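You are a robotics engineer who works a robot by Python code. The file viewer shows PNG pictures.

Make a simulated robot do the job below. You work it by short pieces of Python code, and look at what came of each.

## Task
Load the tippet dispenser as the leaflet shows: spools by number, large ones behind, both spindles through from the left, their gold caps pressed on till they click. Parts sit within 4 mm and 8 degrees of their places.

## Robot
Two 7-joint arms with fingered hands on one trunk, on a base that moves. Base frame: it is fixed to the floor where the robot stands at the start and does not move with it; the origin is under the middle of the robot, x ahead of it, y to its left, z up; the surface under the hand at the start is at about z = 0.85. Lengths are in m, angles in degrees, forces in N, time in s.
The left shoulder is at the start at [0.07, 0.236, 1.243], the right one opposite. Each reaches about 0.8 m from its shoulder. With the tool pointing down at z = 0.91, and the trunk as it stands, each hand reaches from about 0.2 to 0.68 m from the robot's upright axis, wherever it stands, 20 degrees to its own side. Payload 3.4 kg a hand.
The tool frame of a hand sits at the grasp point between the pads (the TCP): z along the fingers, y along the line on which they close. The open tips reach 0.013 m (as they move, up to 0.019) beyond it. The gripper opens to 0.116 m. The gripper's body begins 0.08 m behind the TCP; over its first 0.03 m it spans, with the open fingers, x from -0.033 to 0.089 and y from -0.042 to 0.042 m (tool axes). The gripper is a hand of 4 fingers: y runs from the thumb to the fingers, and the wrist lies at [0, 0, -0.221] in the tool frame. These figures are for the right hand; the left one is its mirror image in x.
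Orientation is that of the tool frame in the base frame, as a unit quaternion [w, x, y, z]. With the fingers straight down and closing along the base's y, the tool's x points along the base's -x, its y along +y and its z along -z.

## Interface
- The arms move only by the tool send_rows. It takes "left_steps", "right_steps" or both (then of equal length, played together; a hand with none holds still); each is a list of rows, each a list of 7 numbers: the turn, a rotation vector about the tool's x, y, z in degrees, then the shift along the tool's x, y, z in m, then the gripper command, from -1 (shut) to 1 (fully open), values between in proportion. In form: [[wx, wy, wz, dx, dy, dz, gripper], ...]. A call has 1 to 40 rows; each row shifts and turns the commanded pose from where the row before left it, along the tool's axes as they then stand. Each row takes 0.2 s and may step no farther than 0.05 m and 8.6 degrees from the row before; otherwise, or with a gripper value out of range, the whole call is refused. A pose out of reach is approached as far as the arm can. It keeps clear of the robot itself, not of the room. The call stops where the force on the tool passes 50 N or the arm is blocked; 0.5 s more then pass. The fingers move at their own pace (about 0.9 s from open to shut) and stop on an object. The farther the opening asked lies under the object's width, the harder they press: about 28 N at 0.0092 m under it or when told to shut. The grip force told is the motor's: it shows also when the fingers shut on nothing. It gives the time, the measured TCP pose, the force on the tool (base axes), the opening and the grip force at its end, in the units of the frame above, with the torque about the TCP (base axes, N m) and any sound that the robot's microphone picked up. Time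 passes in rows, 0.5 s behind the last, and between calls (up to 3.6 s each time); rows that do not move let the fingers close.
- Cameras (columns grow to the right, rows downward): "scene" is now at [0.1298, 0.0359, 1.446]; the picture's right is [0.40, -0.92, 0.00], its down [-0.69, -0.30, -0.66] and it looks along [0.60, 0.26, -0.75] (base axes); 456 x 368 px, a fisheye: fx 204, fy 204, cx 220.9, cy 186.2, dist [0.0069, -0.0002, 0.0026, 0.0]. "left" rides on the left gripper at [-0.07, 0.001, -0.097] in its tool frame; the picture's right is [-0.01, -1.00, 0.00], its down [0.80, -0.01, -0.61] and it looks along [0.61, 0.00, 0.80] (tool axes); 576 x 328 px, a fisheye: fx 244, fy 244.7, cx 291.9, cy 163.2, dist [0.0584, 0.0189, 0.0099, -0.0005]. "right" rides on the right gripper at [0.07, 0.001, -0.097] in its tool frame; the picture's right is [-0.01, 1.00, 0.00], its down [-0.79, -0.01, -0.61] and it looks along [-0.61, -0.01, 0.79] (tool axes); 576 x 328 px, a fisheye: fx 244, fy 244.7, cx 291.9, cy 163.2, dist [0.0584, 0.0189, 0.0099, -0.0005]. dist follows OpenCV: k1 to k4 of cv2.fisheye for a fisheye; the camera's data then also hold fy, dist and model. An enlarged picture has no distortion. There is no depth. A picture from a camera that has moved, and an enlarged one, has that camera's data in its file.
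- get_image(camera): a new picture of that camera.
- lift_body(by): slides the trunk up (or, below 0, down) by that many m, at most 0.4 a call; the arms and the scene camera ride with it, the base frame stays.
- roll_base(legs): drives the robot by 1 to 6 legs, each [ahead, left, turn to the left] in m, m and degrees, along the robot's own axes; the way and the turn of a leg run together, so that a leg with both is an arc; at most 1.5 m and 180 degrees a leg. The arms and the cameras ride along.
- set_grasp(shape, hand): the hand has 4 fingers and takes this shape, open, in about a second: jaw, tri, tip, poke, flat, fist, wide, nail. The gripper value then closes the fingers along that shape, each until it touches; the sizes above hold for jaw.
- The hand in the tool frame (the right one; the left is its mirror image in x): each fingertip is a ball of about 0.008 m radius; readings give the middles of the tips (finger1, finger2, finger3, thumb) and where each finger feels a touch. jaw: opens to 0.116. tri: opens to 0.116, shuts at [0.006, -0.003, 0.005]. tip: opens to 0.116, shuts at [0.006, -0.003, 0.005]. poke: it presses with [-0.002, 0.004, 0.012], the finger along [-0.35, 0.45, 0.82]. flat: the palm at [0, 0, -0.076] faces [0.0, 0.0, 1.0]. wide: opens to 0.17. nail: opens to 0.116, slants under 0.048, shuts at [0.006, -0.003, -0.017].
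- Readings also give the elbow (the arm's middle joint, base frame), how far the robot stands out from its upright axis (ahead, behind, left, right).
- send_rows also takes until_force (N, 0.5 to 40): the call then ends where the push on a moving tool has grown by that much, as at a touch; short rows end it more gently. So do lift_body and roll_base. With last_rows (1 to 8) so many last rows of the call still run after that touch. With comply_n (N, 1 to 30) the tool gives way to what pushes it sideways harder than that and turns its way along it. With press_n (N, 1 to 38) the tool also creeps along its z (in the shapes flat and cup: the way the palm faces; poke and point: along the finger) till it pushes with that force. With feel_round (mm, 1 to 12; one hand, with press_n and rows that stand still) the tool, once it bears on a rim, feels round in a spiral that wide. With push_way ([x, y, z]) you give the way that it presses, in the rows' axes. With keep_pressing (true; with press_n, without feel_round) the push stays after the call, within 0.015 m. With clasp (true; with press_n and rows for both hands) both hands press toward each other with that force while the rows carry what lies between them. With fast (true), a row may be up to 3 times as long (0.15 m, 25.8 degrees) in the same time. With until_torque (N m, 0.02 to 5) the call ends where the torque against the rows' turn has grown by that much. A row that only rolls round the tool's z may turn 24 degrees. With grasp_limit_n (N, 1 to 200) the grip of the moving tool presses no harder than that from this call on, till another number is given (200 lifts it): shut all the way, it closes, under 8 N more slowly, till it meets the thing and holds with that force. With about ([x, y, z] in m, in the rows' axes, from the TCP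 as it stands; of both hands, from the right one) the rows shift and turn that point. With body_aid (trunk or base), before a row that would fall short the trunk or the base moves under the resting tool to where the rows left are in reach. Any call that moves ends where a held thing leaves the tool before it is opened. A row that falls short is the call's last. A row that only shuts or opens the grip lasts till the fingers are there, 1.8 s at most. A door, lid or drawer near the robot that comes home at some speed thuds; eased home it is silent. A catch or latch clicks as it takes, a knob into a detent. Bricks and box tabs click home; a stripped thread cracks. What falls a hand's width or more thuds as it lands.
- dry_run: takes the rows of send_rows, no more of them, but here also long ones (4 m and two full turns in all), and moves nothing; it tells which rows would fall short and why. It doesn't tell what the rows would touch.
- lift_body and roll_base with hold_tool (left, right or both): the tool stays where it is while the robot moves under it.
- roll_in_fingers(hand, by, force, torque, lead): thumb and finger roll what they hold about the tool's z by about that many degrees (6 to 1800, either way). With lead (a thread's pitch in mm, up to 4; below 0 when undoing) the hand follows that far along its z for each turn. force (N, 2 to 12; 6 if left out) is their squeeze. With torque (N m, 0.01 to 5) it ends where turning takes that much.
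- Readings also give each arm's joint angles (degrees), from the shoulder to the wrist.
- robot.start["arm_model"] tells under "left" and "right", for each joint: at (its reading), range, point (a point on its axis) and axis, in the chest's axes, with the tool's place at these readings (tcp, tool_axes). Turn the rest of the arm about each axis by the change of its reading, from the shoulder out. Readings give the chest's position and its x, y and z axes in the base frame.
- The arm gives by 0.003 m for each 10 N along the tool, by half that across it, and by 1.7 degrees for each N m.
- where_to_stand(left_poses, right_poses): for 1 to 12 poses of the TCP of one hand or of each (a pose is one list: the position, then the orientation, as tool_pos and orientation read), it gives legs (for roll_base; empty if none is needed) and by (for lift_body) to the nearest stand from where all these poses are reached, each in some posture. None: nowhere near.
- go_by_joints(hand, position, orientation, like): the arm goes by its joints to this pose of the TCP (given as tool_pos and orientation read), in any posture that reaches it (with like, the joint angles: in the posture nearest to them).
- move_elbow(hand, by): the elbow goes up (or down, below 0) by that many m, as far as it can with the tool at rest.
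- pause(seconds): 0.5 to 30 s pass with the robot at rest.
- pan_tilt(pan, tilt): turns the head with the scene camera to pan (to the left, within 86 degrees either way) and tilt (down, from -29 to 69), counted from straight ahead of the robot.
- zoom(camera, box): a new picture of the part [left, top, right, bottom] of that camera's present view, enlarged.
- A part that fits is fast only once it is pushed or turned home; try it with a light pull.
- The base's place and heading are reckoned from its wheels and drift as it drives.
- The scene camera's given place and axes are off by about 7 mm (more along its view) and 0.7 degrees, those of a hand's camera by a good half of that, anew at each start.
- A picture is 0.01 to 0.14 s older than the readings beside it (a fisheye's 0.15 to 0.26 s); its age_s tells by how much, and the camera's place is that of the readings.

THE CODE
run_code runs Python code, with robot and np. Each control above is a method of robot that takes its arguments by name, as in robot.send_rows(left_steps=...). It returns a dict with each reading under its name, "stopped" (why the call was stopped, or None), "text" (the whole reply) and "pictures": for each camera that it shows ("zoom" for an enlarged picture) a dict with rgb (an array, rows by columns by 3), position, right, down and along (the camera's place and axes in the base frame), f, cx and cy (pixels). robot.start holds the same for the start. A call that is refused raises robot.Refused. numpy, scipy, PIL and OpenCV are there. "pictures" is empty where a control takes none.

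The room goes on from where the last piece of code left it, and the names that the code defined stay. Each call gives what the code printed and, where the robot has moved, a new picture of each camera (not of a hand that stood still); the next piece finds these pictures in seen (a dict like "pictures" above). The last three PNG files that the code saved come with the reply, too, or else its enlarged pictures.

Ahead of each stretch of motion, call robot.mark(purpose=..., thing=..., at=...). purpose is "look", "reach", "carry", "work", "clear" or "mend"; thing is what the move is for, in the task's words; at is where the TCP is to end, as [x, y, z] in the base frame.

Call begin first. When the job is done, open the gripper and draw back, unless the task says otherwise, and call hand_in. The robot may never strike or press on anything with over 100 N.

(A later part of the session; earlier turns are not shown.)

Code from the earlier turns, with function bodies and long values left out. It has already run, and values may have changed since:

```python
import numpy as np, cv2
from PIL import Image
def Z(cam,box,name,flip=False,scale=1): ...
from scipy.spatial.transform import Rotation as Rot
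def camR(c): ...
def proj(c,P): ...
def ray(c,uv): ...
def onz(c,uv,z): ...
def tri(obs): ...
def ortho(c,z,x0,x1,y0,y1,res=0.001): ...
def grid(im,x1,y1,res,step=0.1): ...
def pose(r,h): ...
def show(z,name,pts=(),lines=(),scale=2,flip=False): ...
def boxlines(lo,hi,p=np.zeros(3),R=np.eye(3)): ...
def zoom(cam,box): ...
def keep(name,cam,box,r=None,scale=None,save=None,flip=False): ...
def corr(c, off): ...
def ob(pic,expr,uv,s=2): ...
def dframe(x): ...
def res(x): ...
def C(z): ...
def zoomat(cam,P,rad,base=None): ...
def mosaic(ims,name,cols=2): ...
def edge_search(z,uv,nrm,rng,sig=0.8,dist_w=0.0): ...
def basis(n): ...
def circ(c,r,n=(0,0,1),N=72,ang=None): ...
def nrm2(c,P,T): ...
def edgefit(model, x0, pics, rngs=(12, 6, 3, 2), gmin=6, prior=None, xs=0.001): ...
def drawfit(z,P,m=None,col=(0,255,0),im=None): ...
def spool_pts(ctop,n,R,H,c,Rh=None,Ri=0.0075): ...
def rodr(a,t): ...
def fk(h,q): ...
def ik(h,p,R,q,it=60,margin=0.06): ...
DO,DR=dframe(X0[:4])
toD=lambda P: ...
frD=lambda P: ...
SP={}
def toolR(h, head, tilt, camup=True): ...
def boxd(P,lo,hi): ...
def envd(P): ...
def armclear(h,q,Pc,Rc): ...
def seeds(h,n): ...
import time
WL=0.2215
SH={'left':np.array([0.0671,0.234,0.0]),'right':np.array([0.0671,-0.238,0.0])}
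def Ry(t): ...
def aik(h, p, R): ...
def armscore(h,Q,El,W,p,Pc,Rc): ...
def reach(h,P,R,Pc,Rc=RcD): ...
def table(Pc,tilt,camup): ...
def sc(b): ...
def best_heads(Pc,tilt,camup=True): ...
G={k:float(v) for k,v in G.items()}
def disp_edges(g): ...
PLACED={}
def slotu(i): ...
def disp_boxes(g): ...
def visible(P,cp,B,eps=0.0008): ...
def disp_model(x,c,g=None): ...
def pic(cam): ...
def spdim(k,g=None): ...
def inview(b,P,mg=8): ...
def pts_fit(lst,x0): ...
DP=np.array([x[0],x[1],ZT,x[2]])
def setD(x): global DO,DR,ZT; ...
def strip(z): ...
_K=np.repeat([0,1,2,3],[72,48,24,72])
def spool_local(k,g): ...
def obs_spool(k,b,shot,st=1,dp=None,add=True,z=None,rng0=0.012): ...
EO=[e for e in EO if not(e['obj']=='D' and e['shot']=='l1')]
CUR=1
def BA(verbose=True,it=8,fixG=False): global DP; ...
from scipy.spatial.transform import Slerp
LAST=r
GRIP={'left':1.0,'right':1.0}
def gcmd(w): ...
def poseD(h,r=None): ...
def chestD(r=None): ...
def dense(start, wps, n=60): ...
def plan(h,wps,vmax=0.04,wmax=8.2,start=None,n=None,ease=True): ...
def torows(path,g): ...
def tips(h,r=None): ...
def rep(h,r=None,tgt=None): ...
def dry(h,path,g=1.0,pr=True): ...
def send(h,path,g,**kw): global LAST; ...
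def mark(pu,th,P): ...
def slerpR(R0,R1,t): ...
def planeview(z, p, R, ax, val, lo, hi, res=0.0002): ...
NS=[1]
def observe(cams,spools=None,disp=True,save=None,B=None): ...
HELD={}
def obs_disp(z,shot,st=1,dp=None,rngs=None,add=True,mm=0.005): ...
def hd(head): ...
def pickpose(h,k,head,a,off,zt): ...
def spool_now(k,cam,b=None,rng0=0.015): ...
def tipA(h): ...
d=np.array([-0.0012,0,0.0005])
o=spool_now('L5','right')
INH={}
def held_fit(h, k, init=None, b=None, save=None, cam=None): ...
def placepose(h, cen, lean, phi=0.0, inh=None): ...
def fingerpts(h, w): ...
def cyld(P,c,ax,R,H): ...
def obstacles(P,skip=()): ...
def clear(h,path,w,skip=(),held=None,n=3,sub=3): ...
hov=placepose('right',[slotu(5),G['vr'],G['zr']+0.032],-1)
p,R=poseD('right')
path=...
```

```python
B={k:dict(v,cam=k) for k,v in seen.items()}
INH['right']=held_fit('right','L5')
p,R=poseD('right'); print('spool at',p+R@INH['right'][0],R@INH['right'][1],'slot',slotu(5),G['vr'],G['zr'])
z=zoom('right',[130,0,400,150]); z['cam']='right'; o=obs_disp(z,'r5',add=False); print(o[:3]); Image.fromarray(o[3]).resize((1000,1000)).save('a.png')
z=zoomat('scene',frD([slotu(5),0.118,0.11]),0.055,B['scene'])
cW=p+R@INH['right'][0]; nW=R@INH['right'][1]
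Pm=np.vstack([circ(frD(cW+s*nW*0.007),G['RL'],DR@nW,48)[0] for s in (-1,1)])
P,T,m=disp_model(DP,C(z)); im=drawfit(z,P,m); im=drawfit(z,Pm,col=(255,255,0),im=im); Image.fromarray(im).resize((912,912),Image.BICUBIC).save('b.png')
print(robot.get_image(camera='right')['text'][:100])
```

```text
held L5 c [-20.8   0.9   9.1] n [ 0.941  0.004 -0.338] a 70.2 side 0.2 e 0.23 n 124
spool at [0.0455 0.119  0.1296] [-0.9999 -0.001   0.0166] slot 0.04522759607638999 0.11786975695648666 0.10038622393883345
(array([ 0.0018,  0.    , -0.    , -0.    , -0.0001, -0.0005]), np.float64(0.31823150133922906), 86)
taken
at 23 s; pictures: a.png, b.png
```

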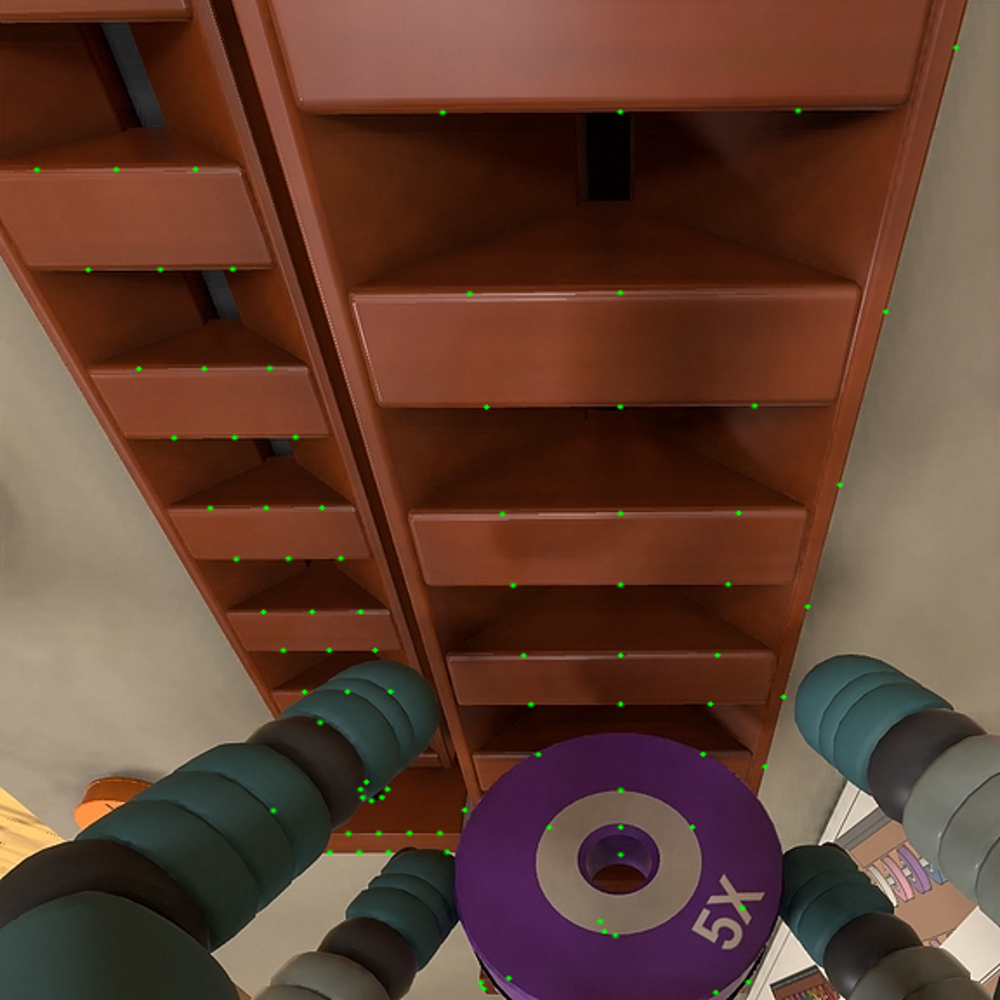

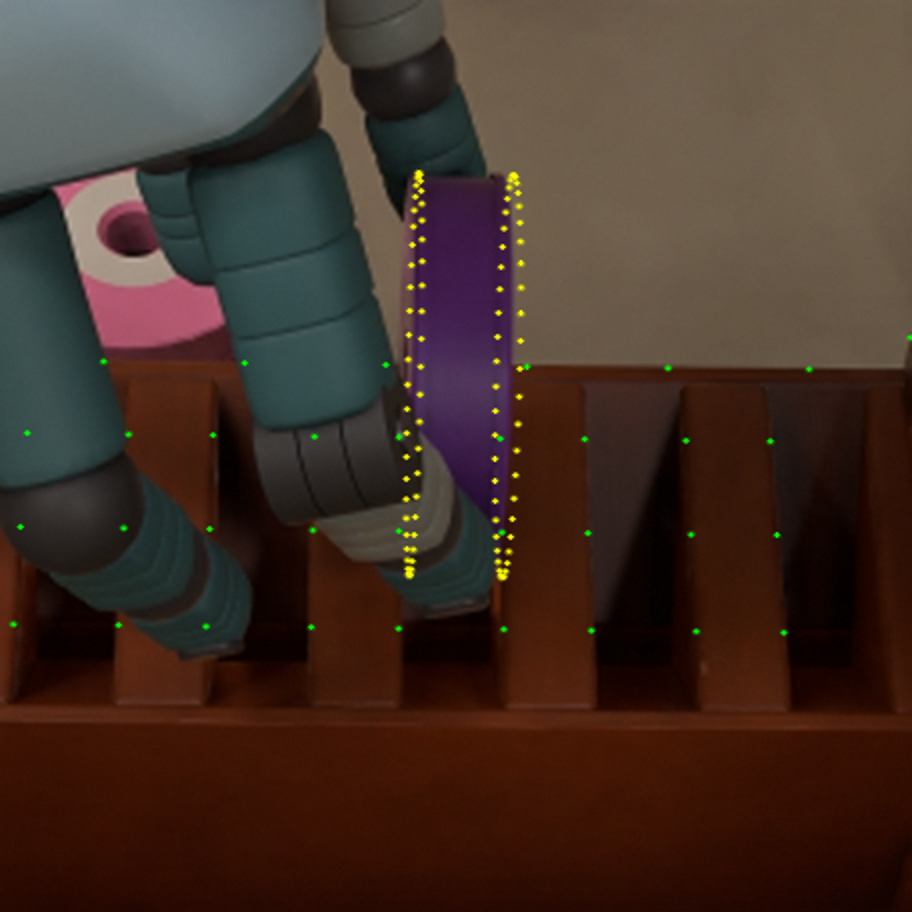

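```python
T=tips('right'); zB=T[[0,3],2].mean(); dz=G['ztr']+0.0083-zB; print(T,dz)
p,R=poseD('right'); tgt=p+[0.001,-0.001,dz]
path=[(p,R),(p+[0.001,-0.001,-0.004],R)]+plan('right',[(tgt,R)],vmax=0.005,start=(p+[0.001,-0.001,-0.004],R),ease=False)[1:]
send('right',path,GRIP['right'],until_force=3.0)
INH['right']=held_fit('right','L5',save='a.png')
p,R=poseD('right'); print('spool at',p+R@INH['right'][0],R@INH['right'][1],'slot',slotu(5),G['vr'],G['zr'])
z=zoomat('scene',frD([slotu(5),0.118,0.10]),0.055,pic('scene')); show(z,'b.png')
```

```text
[[0.0065 0.1529 0.121 ]
 [0.0417 0.1544 0.133 ]
 [0.0425 0.0837 0.1331]
 [0.0062 0.0826 0.1214]] -0.02171477428609392
right P[0.0238 0.118  0.1092] open 0.0550 grip 0.1 F[ 0.3 -0.5  0.7] err mm [-0.1  1.  -0.5] deg [ 0. -0.  0.]
   q [92.2, -1.8, -96.9, 70.9, 88.7, -102.0, 72.0] elbow [ 0.234 -0.003  0.349] stopped None t 24.1 [('right_touch', [[0.0214, 0.035, 0.0118], [-0.0182, 0.0293, 0.0058], [-0.018, -0.0287, 0.0056], None])]
held L5 c [-20.6  -0.2   7.8] n [ 0.939  0.004 -0.345] a 69.8 side 0.3 e 0.22 n 107
spool at [0.0458 0.1179 0.1085] [-0.9997 -0.0003  0.0236] slot 0.04522759607638999 0.11786975695648666 0.10038622393883345
at 24 s; pictures: scene, right, a.png, b.png
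```

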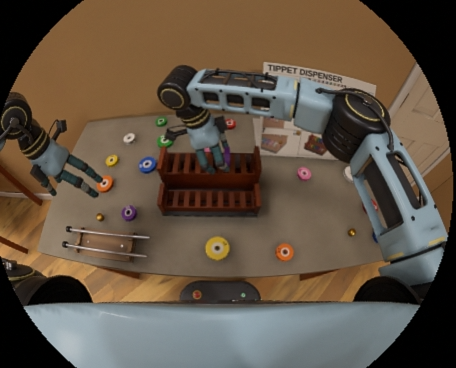

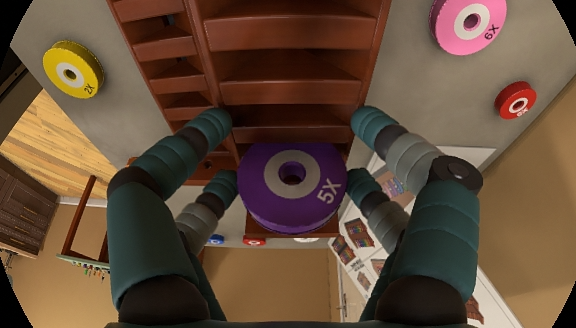

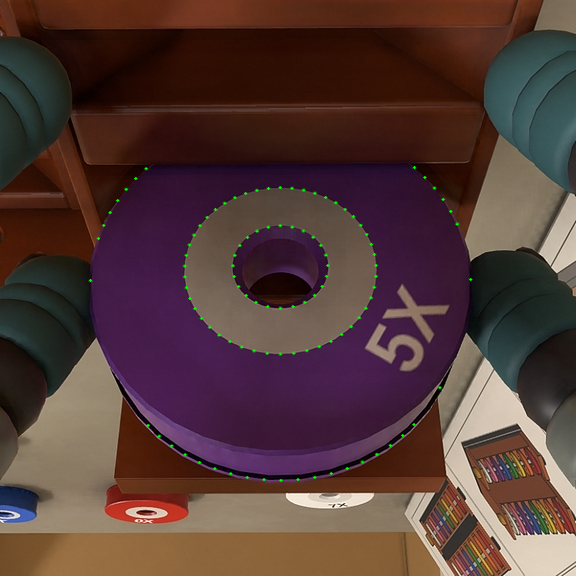

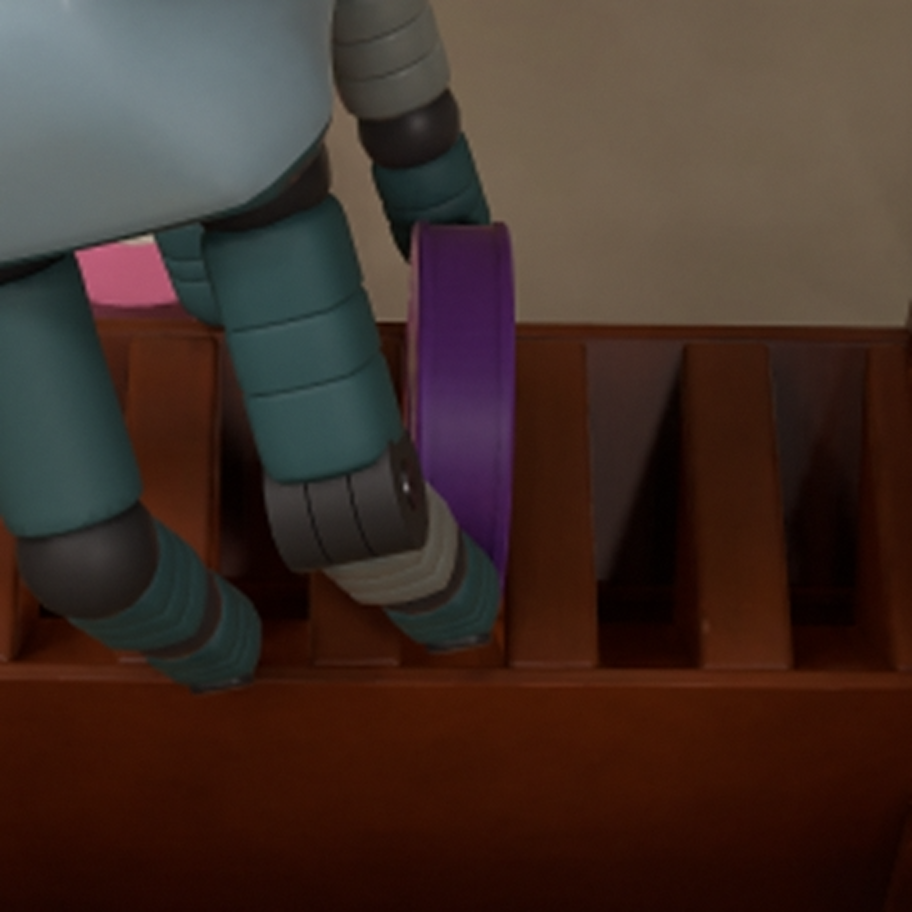

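```python
z=zoomat('scene',frD([0.0,0.118,0.22]),0.09,pic('scene')); show(z,'a.png')
def headings(h,k,a=70,lean=None,heads=range(-120,121,10),w=0.075):
    Pc,Rc=chestD(); R0=poseD(h)[1]; out=[]
    for head in heads:
        tg=pickpose(h,k,head,a,0,0.0095); b=reach(h,*tg,Pc,Rc); b2=reach(h,tg[0]+[0,0,0.06],tg[1],Pc,Rc)
        if b is None or b2 is None or b[0]<0.1: continue
        Pt,Rr=fingerpts(h,w); P=tg[0]+Pt@tg[1].T; o=obstacles(P,(k,)); cl=sorted((float((d-Rr)[(Pt[:,2]<-0.02) if n=='table' else slice(None)].min()),n) for n,d in o.items())
        cl=[c for c in cl if c[1]!='table'][0]
        print(head,'reach %.1f %.1f'%(b[0],b2[0]),'clear %.0f %s'%(cl[0]*1000,cl[1]),'rot %.0f'%np.degrees(Rot.from_matrix(R0.T@tg[1]).magnitude()),np.degrees(b[1]).round(0))
def envd(P):
    d=np.minimum(boxd(P,(-0.135,0,0),(0.135,0.07,0.072)),boxd(P,(-0.135,0.08,0),(0.135,0.16,0.13)))
    d=np.minimum(d,0.45-P[...,1]); d=np.minimum(d,np.maximum(boxd(P,(0.145,0.21,0),(0.61,0.46,0.31)),(0.21-P[...,1])*0.94+P[...,2]*0.33))
    return np.minimum(d,boxd(P,(-0.46,-0.145,0),(-0.15,-0.06,0.05)))
print(SP['L0']); headings('right','L0')
```

```text
[0.537  0.0199 0.014 ]
-120 reach 0.8 0.7 clear 27 L7 rot 158 [19. -7. 24. 83. 95. 99. -4.]
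-110 reach 0.8 0.9 clear 29 L7 rot 165 [ 10.  -5.  17.  92. 102.  96.  -9.]
-100 reach 0.6 0.7 clear 31 S4 rot 173 [ -0.  12.   2. 101. 120. 103.  -7.]
-90 reach 0.8 0.7 clear 28 S4 rot 180 [ -8.  18.  -0. 109. 127.  99.  -7.]
-80 reach 1.0 1.0 clear 22 capR rot 173 [-16.  25.  -1. 115. 133.  94.  -5.]
-70 reach 1.0 0.7 clear 15 capR rot 166 [-24.  39.  -4. 121. 143.  91.   2.]
-60 reach 1.0 0.5 clear 2 capR rot 159 [-27.  -1.  18. 125. -49. -52. 151.]
-50 reach 0.8 0.3 clear -2 capR rot 152 [-34.   2.  21. 127. -38. -42. 146.]
-40 reach 0.8 0.3 clear 6 capR rot 145 [-37.   1.  27. 128. -21. -31. 131.]
-30 reach 0.9 0.4 clear 8 S4 rot 138 [-39.   1.  34. 127.  11. -23. 102.]
-20 reach 1.0 0.5 clear 8 S4 rot 132 [-39.   3.  39. 123.  49. -24.  65.]
-10 reach 1.0 0.8 clear -1 S4 rot 126 [-38.   6.  44. 119.  75. -32.  40.]
0 reach 1.0 1.0 clear -1 S4 rot 120 [-37.  10.  48. 113.  90. -42.  26.]
10 reach 1.0 1.0 clear -1 S4 rot 114 [-35.  16.  50. 106.  99. -53.  18.]
20 reach 1.0 1.0 clear 3 S4 rot 109 [-32.  22.  50.  97. 105. -63.  11.]
30 reach 1.0 1.0 clear 9 S4 rot 104 [-28.  28.  49.  88. 109. -73.   5.]
40 reach 1.0 1.0 clear 8 S4 rot 99 [-24.  35.  46.  78. 111. -83.  -1.]
50 reach 1.0 1.0 clear 7 S4 rot 96 [-17.  42.  41.  67. 113. -93.  -7.]
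60 reach 1.0 1.0 clear 9 S4 rot 93 [-18.  64.   9.  55. 144. -90. -24.]
70 reach 0.8 1.0 clear 15 S4 rot 91 [ 41.  75. -86.  38.  -2.  98. 137.]
at 24 s; pictures: a.png
```

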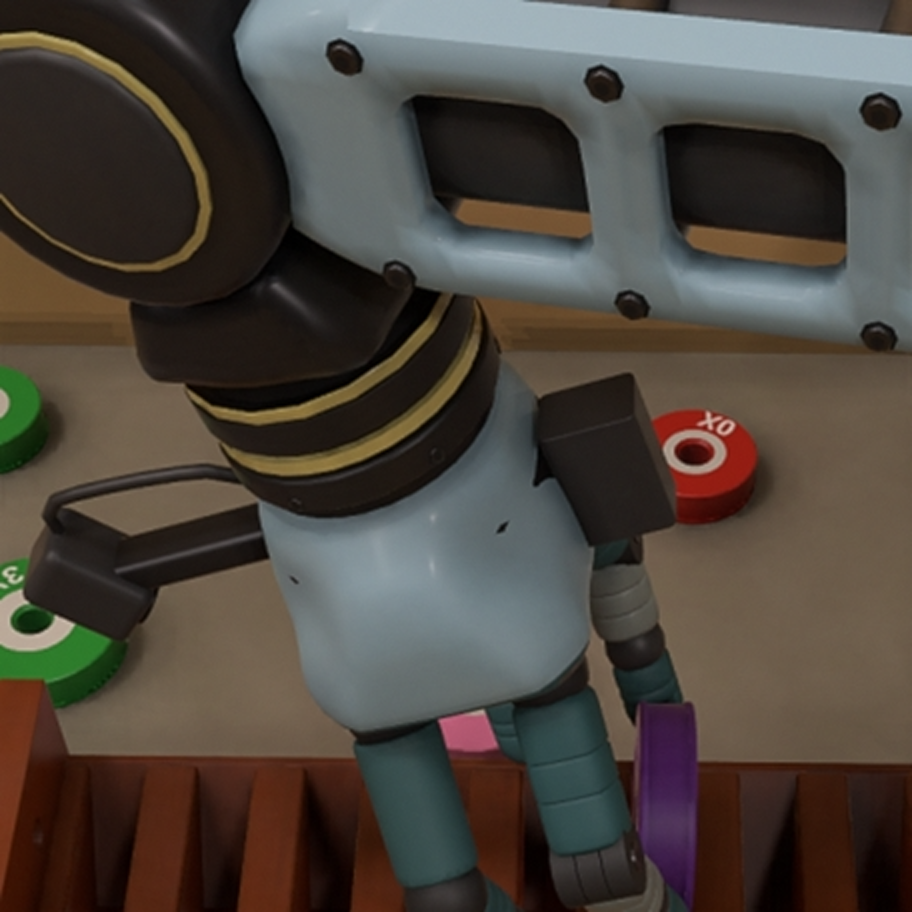

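```python
def release(h,w):
    k=HELD.pop(h); PLACED[k]=1; mark('clear','spool '+k[1]+'X',poseD(h)[0]+[0,0,0.05])
    p=poseD(h); send(h,[p,p],gcmd(w))
NAME=lambda k:'%s %s spool %sX'%('large' if k[0]=='L' else 'small',['red','orange','yellow','green','blue','purple','pink','white'][int(k[1])],k[1])
WOPEN={'L':0.072,'S':0.058}; WGRIP={'L':0.054,'S':0.040}
def approach_path(h,k,head,a=70,via=(),rise=0.055,zt=0.0125,up=0.04,**kw):
    p,R=poseD(h); tg=pickpose(h,k,head,a,0,zt); wps=[]
    if rise: wps.append((p+[0,0,rise],R))
    for P,t in via: wps.append((np.array(P,float),slerpR(R,tg[1],t) if np.isscalar(t) else t))
    wps+=[(tg[0]+[0,0,up],tg[1]),tg]
    path=plan(h,wps,**kw)
    # slow last part
    return path
release('right',0.070)
path=approach_path('right','L0',30,via=[((0.2,0.09,0.19),0.35),((0.46,0.03,0.14),0.85)])
print(clear('right',path,0.072,n=5))
if dry('right',path):
    mark('reach',NAME('L0'),path[-1][0]); send('right',path,gcmd(0.072)); print(tips('right'))
```

```text
right P[0.0237 0.1178 0.1091] open 0.0688 grip 0.0 F[-0.2  0.5  0.5] err mm [-0.1 -0.2 -0.1] deg [0. 0. 0.]
   q [92.2, -1.8, -96.8, 71.0, 88.7, -102.0, 72.0] elbow [ 0.234 -0.003  0.349] stopped None t 24.8 []
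[(4.8, 'table', 'row 19', 'pt 10'), (6.3, 'L0', 'row 19', 'pt 0'), (9.1, 'disp', 'row 1', 'pt 30'), (9.9, 'L5', 'row 1', 'pt 10'), (11.3, 'S4', 'row 19', 'pt 7')]
dry right 19 rows: every row is in reach
right P[0.5356 0.0222 0.0323] open 0.0709 grip 0.0 F[-0.5 -0.7 -0.4] err mm [-0.1  0.2  0.5] deg [-0.04  0.05  0.  ]
   q [129.6, 133.6, -140.8, 88.4, 141.1, -55.1, -9.1] elbow [ 0.482 -0.397  0.217] stopped None t 29.8 []
[[ 0.5685  0.0534  0.0487]
 [ 0.5745  0.0425  0.0124]
 [ 0.4995 -0.0007  0.0126]
 [ 0.4924  0.0081  0.0486]]
at 30 s; pictures: scene, right
```

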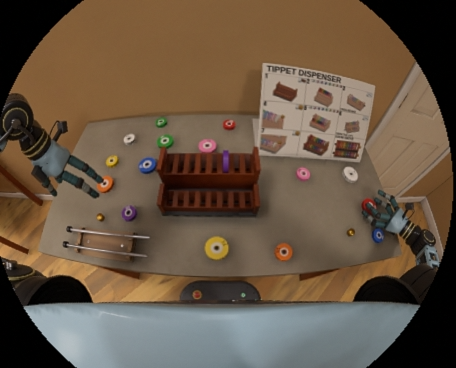

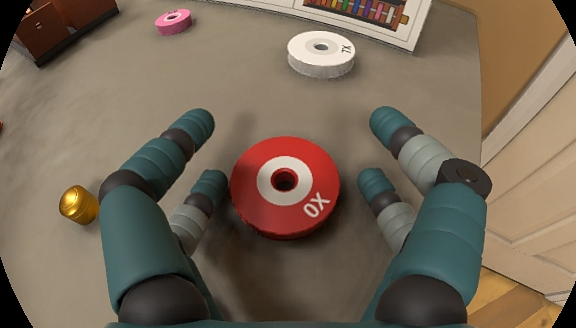

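```python
def grasp(h,k,w=None,bias=0.001,zt=0.009,dry_only=False):
    b=pic(h); NS[0]+=1
    o=obs_spool(k,b,h[0]+str(NS[0]),CUR,rng0=0.008); print('seen',o['P'],'map',SP[k],'dz %.1f e %.2f n %d'%(o['dz']*1000,o['e'],o['n']))
    assert o['n']>60 and np.linalg.norm(o['P'][:2]-SP[k][:2])<0.006
    p,R=poseD(h); d=R[:,2].copy(); d[2]=0; d/=np.linalg.norm(d)
    A=p+R@tipA(h); tgt=np.r_[o['P'][:2],zt]+bias*d; dp=tgt-A; print('shift mm',(dp*1000).round(1))
    if dry_only: return
    w=w or WGRIP[k[0]]; wm=2*spdim(k)[0]+0.005
    send(h,[(p,R),(p+dp*0.7,R),(p+dp,R),(p+dp,R),(p+dp,R)],[GRIP[h],gcmd(wm),gcmd(wm-0.003),gcmd(w)])
    p,R=poseD(h); INH[h]=(R.T@(np.r_[o['P'][:2],0.007]-p),R.T@[0,0,1.]); INH[h]=held_fit(h,k); HELD[h]=k
    t=LAST.get(h+'_touch'); ok=t is not None and t[1] is not None and t[2] is not None
    print('touch ok',ok,np.array(LAST[h+'_fingertips']).round(4).tolist()); offc(h); return ok
def offc(h):
    c,n=INH[h]; dn=np.array([0,0,1.])-n*n[2]; dn/=np.linalg.norm(dn); T=np.array(LAST[h+'_fingertips']); A=T[[1,2]].mean(0)
    print('centre past the tips by %.1f mm; tips off mid-plane %.1f mm'%((c-A)@dn*1000,(A-c)@n*1000))
observe(['right'],spools=['L7','S6'],disp=False)
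grasp('right','L0')
```

```text
right L7 [-3.7 -2.5] dz -0.8 e 0.26 n 132 | right S6 [-3.2 -2.1] dz -1.2 e 0.41 n 130 | 
seen [0.5333 0.0179 0.0139] map [0.537  0.0199 0.014 ] dz -0.4 e 0.22 n 127
shift mm [-4.  -1.3 -4. ]
right P[0.5311 0.0213 0.0279] open 0.0535 grip 0.1 F[ 0.4 -0.2  0.4] err mm [-0.4  0.3 -0.4] deg [0. 0. 0.]
   q [129.7, 134.1, -141.5, 88.9, 140.9, -54.6, -9.4] elbow [ 0.481 -0.399  0.217] stopped None t 31.7 [('right_touch', [None, [-0.0202, 0.0313, 0.0044], [-0.0204, -0.03, 0.0054], None])]
held L0 c [-20.    0.6   1.3] n [ 0.943  0.001 -0.333] a 70.5 side 0.1 e 0.25 n 122
touch ok True [[0.0185, 0.0348, 0.005], [-0.0195, 0.0361, 0.0051], [-0.0187, -0.0354, 0.005], [0.0188, -0.0338, 0.0052]]
centre past the tips by -3.9 mm; tips off mid-plane -0.4 mm
at 32 s; pictures: scene, right, 165_zoom.png, 167_zoom.png, 170_zoom.png
```

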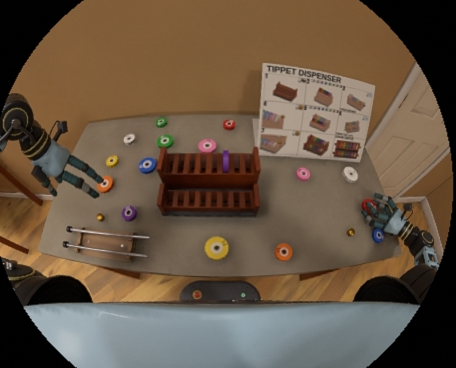

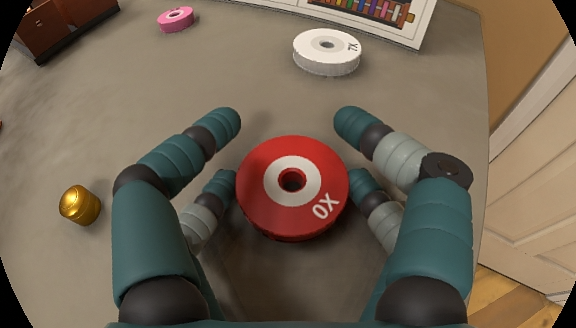

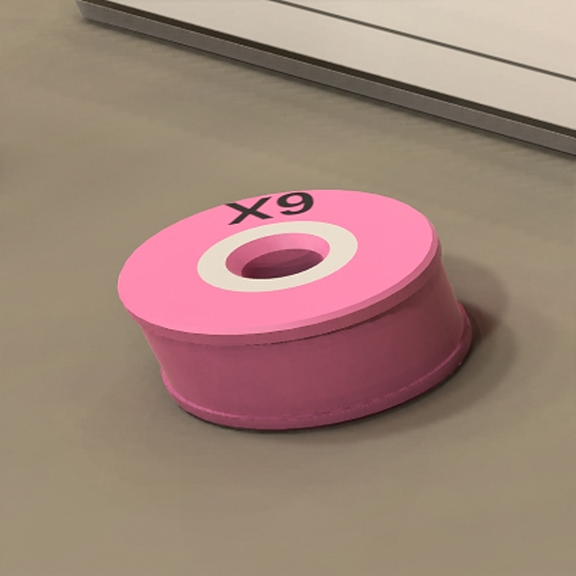

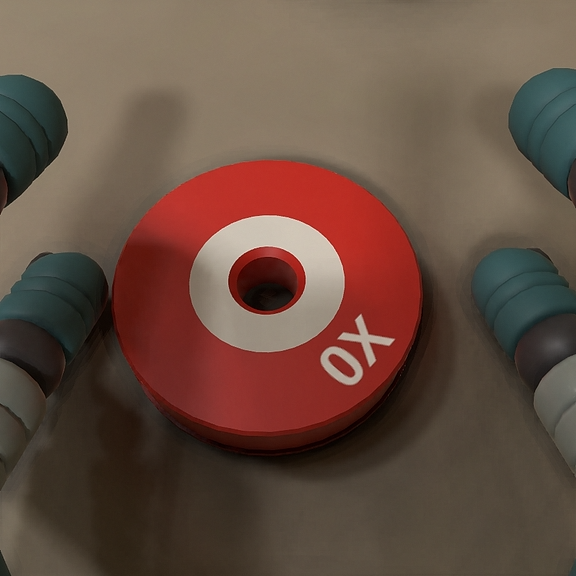

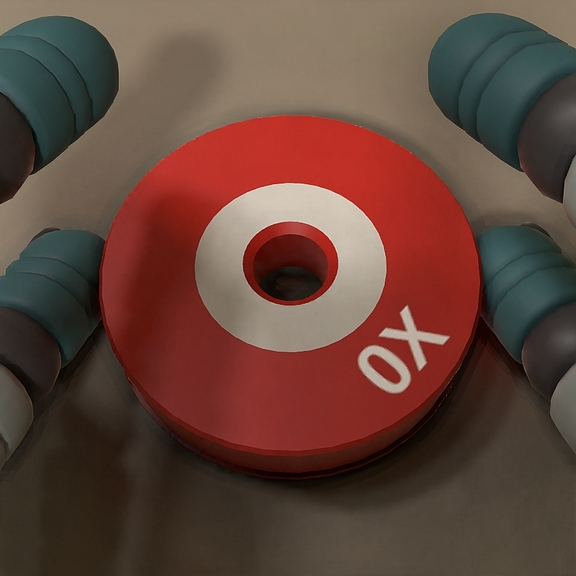

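```python
def lift(h,dz=0.03):
    k=HELD[h]; p,R=poseD(h); mark('carry',NAME(k),seat(k))
    send(h,plan(h,[(p+[0,0,dz],R)],vmax=0.016),GRIP[h]); INH[h]=held_fit(h,k); offc(h)
def seat(k): return np.array([slotu(int(k[1])),G['vr'],G['zr']]) if k[0]=='L' else np.array([slotu(int(k[1])),G['vf'],G['zf']])
def carry_path(h,lean,via,hz=0.032,phi=0,dv=0,rot=None,**kw):
    k=HELD[h]; p,R=poseD(h); hov=placepose(h,seat(k)+[0,dv,hz],lean,phi)
    wps=[(np.array(P,float),slerpR(R,hov[1],t) if np.isscalar(t) else t) for P,t in via]+[(hov[0]+[0,0,0.03],hov[1]),hov]
    kw.setdefault('vmax',0.036); kw.setdefault('wmax',7.5)
    return plan(h,wps,**kw)
lift('right')
path=carry_path('right',+1,[((0.36,0.06,0.16),0.35),((0.05,0.11,0.19),0.85)])
print(clear('right',path,0.054,held='L0',n=4)); dry('right',path)
```

```text
right P[0.5323 0.0206 0.056 ] open 0.0537 grip 0.2 F[-0.  -0.2 -0.6] err mm [ 1.2 -0.6 -1.9] deg [-0.16  0.    0.14]
   q [125.2, 134.0, -136.0, 93.6, 140.7, -54.1, -5.5] elbow [ 0.481 -0.408  0.228] stopped None t 32.6 [('right_touch', [None, [-0.019, 0.0288, 0.0051], [-0.0178, -0.0286, 0.0059], None])]
held L0 c [-20.9   0.8   2.6] n [ 0.936 -0.009 -0.353] a 69.3 side -0.5 e 0.22 n 130
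centre past the tips by -3.0 mm; tips off mid-plane 0.8 mm
[(8.2, 'disp', 'row 23', 'pt 71'), (31.6, 'L5', 'row 17', 'pt 71'), (32.1, 'table', 'row 1', 'pt 67'), (35.3, 'S4', 'row 1', 'pt 57')]
dry right 23 rows: right hand would fall short: row 7, 8, 9, 10, 11, 12, 13, 14, 15, 16, 17, 18, 19, 20 (row 7: joint 4 at its end (1 is at the shoulder); short by 0.011 m and 2.0 degrees; another posture of the arm reaches the last pose; with body_aid the robot looks for a place from which the rows are in reach)
at 33 s; pictures: scene, right, 174_zoom.png
```

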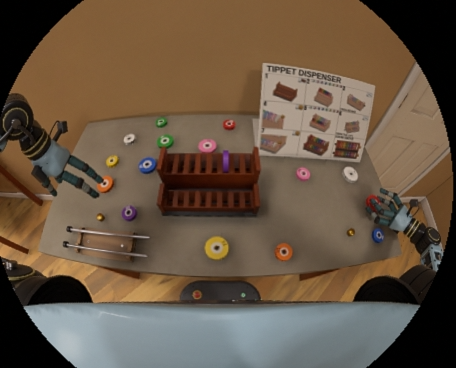

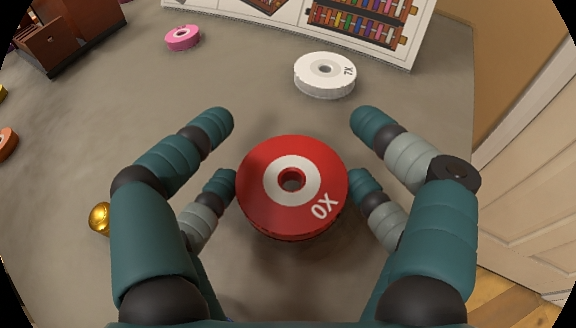

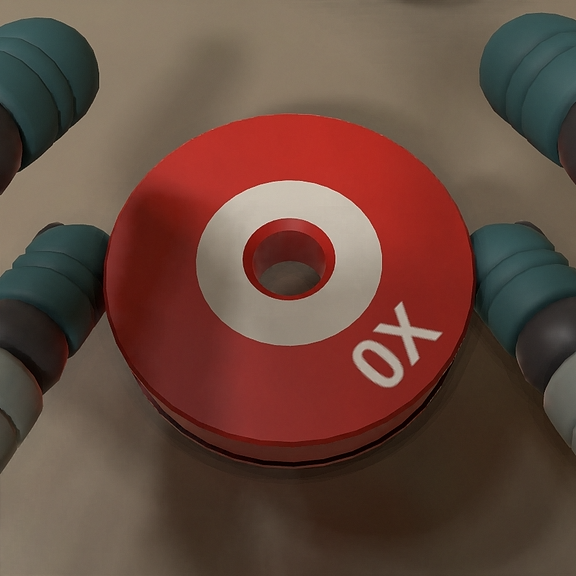

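```python
def resample(P,R,vmax=0.04,wmax=8.2,slow_end=0.0,slow_start=0.0,vslow=0.018):
    dl=np.linalg.norm(np.diff(P,axis=0),axis=1); da=np.degrees((R[:-1].inv()*R[1:]).magnitude())
    L=np.r_[0,np.cumsum(dl)]; v=np.full(len(dl),vmax)
    if slow_end: v=np.minimum(v,vslow+(vmax-vslow)*np.clip((L[-1]-L[1:]-slow_end*0.5)/(slow_end*1.5),0,1))
    if slow_start: v=np.minimum(v,vslow+(vmax-vslow)*np.clip((L[:-1]-slow_start*0.5)/(slow_start*1.5),0,1))
    c=np.r_[0,np.cumsum(np.maximum(dl/v,da/wmax)+1e-7)]; tot=c[-1]
    for N in range(max(1,int(np.ceil(tot))),200):
        w=np.ones(N)
        if N>=3: w[0]=0.65; w[-1]=0.5
        if tot/w.sum()<=1: break
    t=np.clip(np.cumsum(w)/w.sum()*tot,0,tot)
    Pn=np.stack([np.interp(t,c,P[:,i]) for i in range(3)],1); Rn=Slerp(c,R)(t).as_matrix()
    return [(P[0],R[0].as_matrix())]+list(zip(Pn,Rn))
def swingtwist(R0,R1):
    a=np.cross(R0[:,2],R1[:,2]); n=np.linalg.norm(a); sw=a/max(n,1e-9)*np.arctan2(n,R0[:,2]@R1[:,2])
    M=(Rot.from_rotvec(sw).as_matrix()@R0).T@R1; return sw,np.arctan2(M[1,0],M[0,0])
def sstep(s,a,b): t=np.clip((s-a)/(b-a),0,1); return 0.5*t+0.5*t*t*(3-2*t)
def bez(start,end,c1,c2,d0,d1,sw_t,tw_t,alt=False,N=70):
    (p0,R0),(p1,R1)=start,end; a=p0+d0; b=p1+d1; s=np.linspace(0,1,N)[:,None]
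    A=a+c1[0]*d0/max(np.linalg.norm(d0),1e-9); Bq=b+c2[0]*d1/max(np.linalg.norm(d1),1e-9)
    ctrl=[a,A,A+(Bq-A)/3+c1[1],A+2*(Bq-A)/3+c2[1],Bq,b]
    from math import comb
    P=sum(comb(5,i)*s**i*(1-s)**(5-i)*ctrl[i] for i in range(6))
    sw,tw=swingtwist(R0,R1)
    if alt: tw=tw-np.sign(tw)*2*np.pi
    l=np.r_[0,np.cumsum(np.linalg.norm(np.diff(P,axis=0),axis=1))]; l=l/l[-1]
    R=Rot.from_rotvec(sstep(l,*sw_t)[:,None]*sw)*Rot.from_matrix(R0)*Rot.from_rotvec(sstep(l,*tw_t)[:,None]*np.array([0,0,tw]))
    k=6; P=np.vstack([np.linspace(p0,a,k,endpoint=False),P,np.linspace(b,p1,k+1)[1:]])
    Q=R.as_quat(); Q=np.vstack([np.tile(Q[0],(k,1)),Q,np.tile(Q[-1],(k,1))])
    return P,Rot.from_quat(Q)
def otherpts(h):
    o='left' if h=='right' else 'right'; p,R=poseD(o); Pt,Rr=fingerpts(o,LAST[o+'_opening']); W=p-R[:,2]*WL; E=toD(LAST[o+'_elbow'])
    return np.vstack([p+Pt@R.T,np.linspace(W,E,6)]),np.r_[Rr,np.full(6,0.06)]
def search(h,end,d0=(0,0,0.03),d1=(0,0,0.03),w=0.06,held=None,skip=(),need=0.012,ntry=260,seed=0,maxdry=25,alts=(False,True),start=None,pr=True,**kw):
    rg=np.random.default_rng(seed); start=start or poseD(h); d0=np.array(d0,float); d1=np.array(d1,float); Pc,Rc=chestD(); S=Pc+Rc@SH[h]
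    Pt,Rr=fingerpts(h,w)
    if held:
        c,nn=INH[h]; a,_=circ(c,spdim(held)[0]-0.006,nn,10); Pt=np.vstack([Pt,a]); Rr=np.r_[Rr,np.full(10,0.007)]
    Pt=np.vstack([Pt]); OP,OR=otherpts(h); cands=[]
    def minclear(P,Rm):
        X=P[:,None]+np.einsum('nij,pj->npi',Rm,Pt); o=obstacles(X,skip); return np.min([d-Rr for d in o.values()],axis=(0,2)),X
    e0=minclear((start[0]+d0)[None],start[1][None])[0][0]; e1=minclear((end[0]+d1)[None],end[1][None])[0][0]
    D0=np.linalg.norm(start[0]-start[1][:,2]*WL-S); D1=np.linalg.norm(end[0]-end[1][:,2]*WL-S); dist=np.linalg.norm(end[0]-start[0])
    for i in range(ntry):
        sc_=rg.uniform(0,1)**1.2*0.2; off=lambda: rg.normal(0,1,3)*[0.5,1,0.6]*sc_+[0,0,0.5*sc_]
        o1=off(); o2=0.6*o1+0.6*off()
        tt=lambda: (0,1) if rg.random()<0.4 else ((0,rg.uniform(0.5,1)) if rg.random()<0.55 else (rg.uniform(0,0.45),1))
        alt=alts[rg.integers(len(alts))] if abs(swingtwist(start[1],end[1])[1])>1.9 else alts[0]
        P,R=bez(start,end,(rg.uniform(0.01,0.1),o1),(rg.uniform(0.01,0.1),o2),d0,d1,tt(),tt(),alt)
        Rm=R.as_matrix(); W=P-Rm[:,:,2]*WL; D=np.linalg.norm(W-S,axis=1)
        if D.min()<min(0.275,D0-0.012,D1-0.012) or D.max()>max(0.565,D0+0.004,D1+0.004): continue
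        Wc=(W-Pc)@Rc
        if (boxd(Wc,(-0.15,-0.13,-0.3),(0.15,0.13,0.3))).min()<0.07: continue
        cl,X=minclear(P[6:-6:2],Rm[6:-6:2]); l0=np.linalg.norm(P[6:-6:2]-P[6],axis=1); l1=np.linalg.norm(P[6:-6:2]-P[-7],axis=1)
        req=np.minimum(need+0.012,np.minimum(min(e0-0.001,need)+0.15*l0,min(e1-0.001,need)+0.15*l1))
        if (cl<req).any(): continue
        if (np.linalg.norm(X[::2,::3,None]-OP[None,None,::2],axis=-1)-Rr[::3,None]-OR[::2]).min()<0.025: continue
        path=resample(P,R,**kw); Lw=np.linalg.norm(np.diff(W,axis=0),axis=1).sum(); Lp=np.linalg.norm(np.diff(P,axis=0),axis=1).sum()
        if len(path)<=41: cands.append((len(path)+(Lp+0.5*Lw)/0.03,i,path,alt,Lp))
    cands.sort(key=lambda c:c[0]); msgs=[]; fails={False:0,True:0}
    for cst,i,path,alt,Lp in cands:
        if len(msgs)>=maxdry: break
        if fails[alt]>=maxdry*0.6 and any(c[3]!=alt for c in cands): continue
        d=robot.dry_run(**{h+'_steps':torows(path,1.0)})
        if not any('fall short' in k for k in d):
            if pr: print('path ok: %d rows, %.2f m (direct %.2f), alt %s, %d cands, %d dry fails'%(len(path)-1,Lp,dist,alt,len(cands),len(msgs)),clear(h,path,w,skip,held))
            return path
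        msgs.append((alt,d['text'].split('\n')[0][:190])); fails[alt]+=1
    print('no path;',len(cands),'cands; ends clear %.3f %.3f, wrist dist %.3f %.3f'%(e0,e1,D0,D1)); [print('  ',m) for m in msgs[:3]+msgs[-2:]]
t0=time.time()
hov=placepose('right',seat('L0')+[0,0,0.034],+1)
path=search('right',hov,d0=(0,0,0.005),d1=(0,0,0.02),w=0.054,held='L0',vmax=0.04,wmax=8,slow_end=0.03); print(time.time()-t0)
if path: print(np.array([p for p,_ in path]).round(3)[::2])
```

```text
path ok: 33 rows, 0.70 m (direct 0.63), alt True, 55 cands, 15 dry fails [(8.2, 'disp', 'row 33', 'pt 71'), (29.6, 'L5', 'row 25', 'pt 71'), (35.2, 'table', 'row 1', 'pt 59')]
9.22301959991455
[[ 0.532  0.021  0.056]
 [ 0.496  0.036  0.094]
 [ 0.448  0.053  0.111]
 [ 0.406  0.064  0.123]
 [ 0.367  0.074  0.132]
 [ 0.33   0.081  0.14 ]
 [ 0.295  0.087  0.148]
 [ 0.261  0.093  0.155]
 [ 0.226  0.097  0.161]
 [ 0.192  0.101  0.167]
 [ 0.156  0.105  0.173]
 [ 0.12   0.108  0.179]
 [ 0.081  0.111  0.184]
 [ 0.039  0.113  0.188]
 [-0.009  0.115  0.189]
 [-0.067  0.118  0.178]
 [-0.085  0.118  0.138]]
at 33 s; pictures: scene
```

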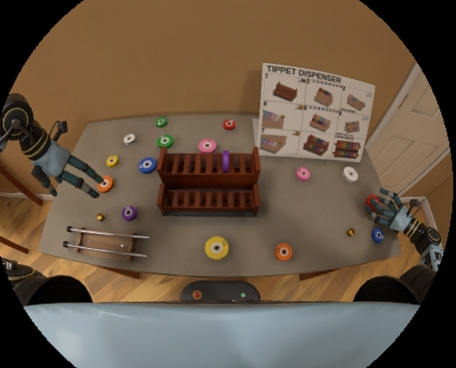

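```python
path_alt=path
path=search('right',hov,d0=(0,0,0.005),d1=(0,0,0.02),w=0.054,held='L0',vmax=0.04,wmax=8,slow_end=0.03,alts=(False,),maxdry=60,ntry=500)
print(np.degrees(swingtwist(poseD('right')[1],hov[1])[1]))
```

```text
no path; 94 cands; ends clear 0.033 0.013, wrist dist 0.437 0.485
   (False, 'right hand would fall short: row 13, 14, 15, 16, 17, 18, 19 (row 13: joint 6, 7 at its end (1 is at the shoulder); short by 0.007 m and 2.0 degrees; another posture of the arm reaches the la')
   (False, 'right hand would fall short: row 13, 14, 15, 16, 17, 18, 19, 20 (row 13: joint 6, 7 at its end (1 is at the shoulder); short by 0.024 m and 6.0 degrees; another posture of the arm reaches th')
   (False, 'right hand would fall short: row 15, 16, 17, 18, 19, 20, 21 (row 15: joint 3, 7 at its end (1 is at the shoulder); short by 0.011 m and 3.0 degrees; another posture of the arm reaches the la')
   (False, 'right hand would fall short: row 17, 18, 19, 20, 21, 22, 23, 24, 25, 26 (row 17: joint 2, 5, 7 at its end (1 is at the shoulder); short by 0.007 m and 2.0 degrees; another posture of the arm')
   (False, 'right hand would fall short: row 16, 17, 18, 19, 20, 21 (row 16: joint 3, 7 at its end (1 is at the shoulder); short by 0.027 m and 7.0 degrees; another posture of the arm reaches the last p')
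132.36968186591295
at 33 s; pictures: scene
```

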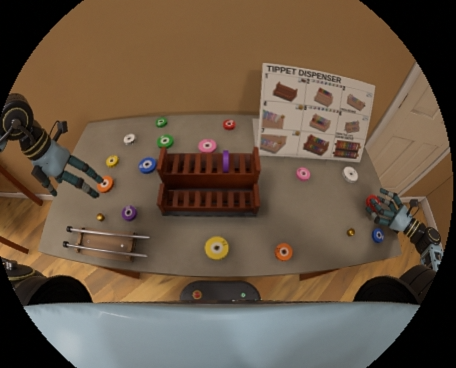

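```python
def slotfit(h,k,save=None):
    # dispenser offset as this hand's camera sees it, near the slot
    b=pic(h); p,R=poseD(h); cam=toD(C(b)['position']); s=seat(k); sg=np.sign(cam[0]-s[0])
    P=np.array([np.clip(s[0]+sg*0.055,-0.125,0.125),s[1],s[2]-0.009]); z=zoomat(h,frD(P),0.06,b); NS[0]+=1
    x,e,n,im=obs_disp(z,h[0]+str(NS[0]),CUR); 
    o,Rd=dframe(DP); cen=np.array([0,0.08,0.06]); d=(Rot.from_rotvec(x[3:]*10).apply(s-cen)+cen+x[:3])-s
    print('slot offset by hand cam mm',(d*1000).round(1),'rot deg',np.degrees(x[3:]*10).round(2),'e %.2f n %d'%(e,n))
    if not(n>25 and e<0.8): EO.pop()
    if save: Image.fromarray(im).save(save)
    return d,n,e
def sceneview(h,k,save='b.png',dz=0.012):
    p,R=poseD(h); z=zoomat('scene',frD(seat(k)+[0,0,dz]),0.05,pic('scene'))
    cW=p+R@INH[h][0]; nW=R@INH[h][1]
    Pm=np.vstack([circ(frD(cW+s*nW*0.007),spdim(k)[0],DR@nW,36)[0] for s in (-1,1)])
    z2=dict(z); z2['rgb']=np.clip((z['rgb']/255.)**0.7*255,0,255).astype(np.uint8)
    P,T,m=disp_model(DP,C(z)); im=drawfit(z2,P,m); im=drawfit(z2,Pm,col=(0,255,255),im=im); Image.fromarray(im).resize((912,912),Image.BICUBIC).save(save)
def athover(h):
    k=HELD[h]; INH[h]=held_fit(h,k); offc(h); p,R=poseD(h)
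    print('spool-seat mm',((p+R@INH[h][0]-seat(k))*1000).round(1),'n',(R@INH[h][1]).round(3))
    d=slotfit(h,k,'a.png'); sceneview(h,k); return d
send('right',path_alt,GRIP['right']); dS=athover('right')
```

```text
right P[-0.0852  0.1207  0.1302] open 0.0535 grip 0.1 F[-1.1 -0.2 -0.1] err mm [-0.2  2.3  0.8] deg [ 0.24 -0.12 -0.1 ]
   q [98.3, 6.4, -100.6, 80.1, 106.4, -62.3, -109.1] elbow [ 0.27  -0.003  0.376] stopped None t 40.5 [('right_touch', [None, [-0.0186, 0.0292, 0.0043], [-0.0197, -0.0288, 0.0053], None])]
held L0 c [-19.    0.8   2.4] n [ 0.932  0.    -0.361] a 68.8 side 0.0 e 0.21 n 126
centre past the tips by -1.8 mm; tips off mid-plane -0.9 mm
spool-seat mm [ 1.7  2.3 34.3] n [ 1.    -0.011  0.011]
slot offset by hand cam mm [ 0.9 -0.7  0.3] rot deg [ 0.07 -0.22 -0.15] e 0.25 n 63
at 41 s; pictures: scene, right, a.png, b.png
```

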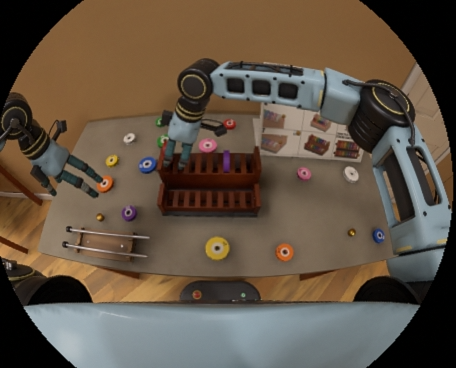

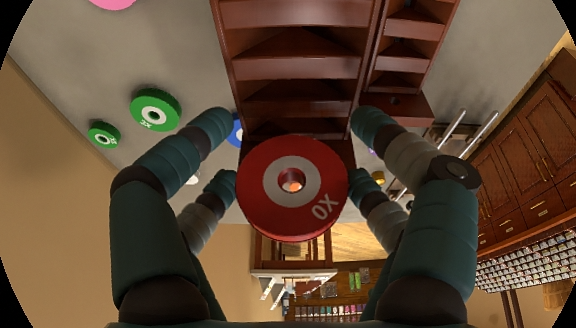

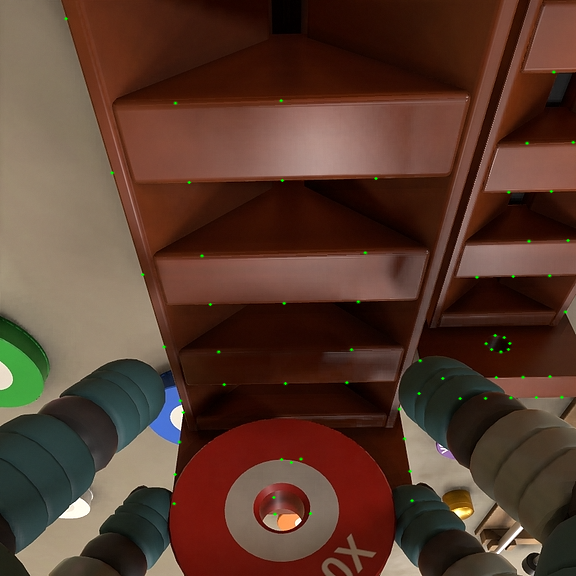

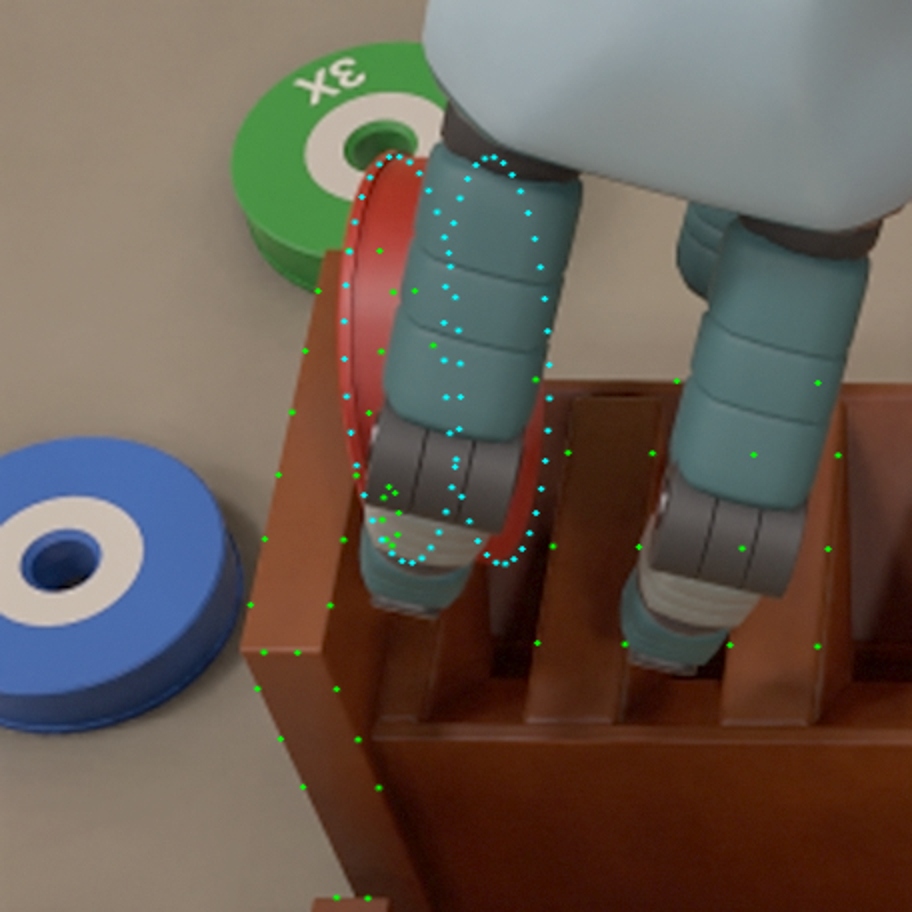

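```python
def insert(h,d,du=0.0,dv=0.0,gapB=0.0088,dzmax=None,lean=None,phi=0.0,force=3.0):
    k=HELD[h]; p,R=poseD(h); c,n=INH[h]; lean=np.sign((R@n)[0]); cen=p+R@c
    tgt=seat(k)+d+[du,dv,0]; p1,R1=placepose(h,[tgt[0],tgt[1],cen[2]-0.003],lean,phi)
    T=p1+np.array(LAST[h+'_fingertips'])@R1.T; zt=(G['ztr'] if k[0]=='L' else G['ztf'])+d[2]
    Bt=T[[0,3]]; zB=Bt[:,2].mean() if k[0]=='L' else Bt[Bt[:,1].argmax(),2]
    dz=zt+gapB-zB
    if dzmax is not None: dz=max(dz,tgt[2]+dzmax-(cen[2]-0.003))
    n_=int(np.ceil(-dz/0.005)); path=[(p,R),(p1,R1)]+[(p1+[0,0,dz*i/n_],R1) for i in range(1,n_+1)]
    send(h,path,GRIP[h],until_force=force)
    INH[h]=held_fit(h,k); p,R=poseD(h); e=p+R@INH[h][0]-seat(k)-d; nn=R@INH[h][1]
    print('spool-slot mm',(e*1000).round(1),'n',nn.round(3)); sceneview(h,k); return e,nn
insert('right',dS[0],du=-0.0002)
```

```text
right P[-0.0871  0.1172  0.1127] open 0.0537 grip 0.0 F[-0.6  0.3  0.1] err mm [-0.9 -0.7  1.3] deg [-0.05 -0.05 -0.09]
   q [96.0, 6.5, -101.4, 80.5, 104.8, -60.3, -109.6] elbow [ 0.274 -0.001  0.367] stopped None t 42.0 [('right_touch', [None, [-0.0184, 0.0296, 0.0039], [-0.0188, -0.0291, 0.0052], None])]
held L0 c [-19.1  -0.3   2.5] n [ 0.933 -0.001 -0.359] a 68.9 side -0.1 e 0.23 n 122
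spool-slot mm [-1.2  0.4 16.6] n [ 1.    -0.    -0.001]
at 42 s; pictures: scene, right, b.png
```

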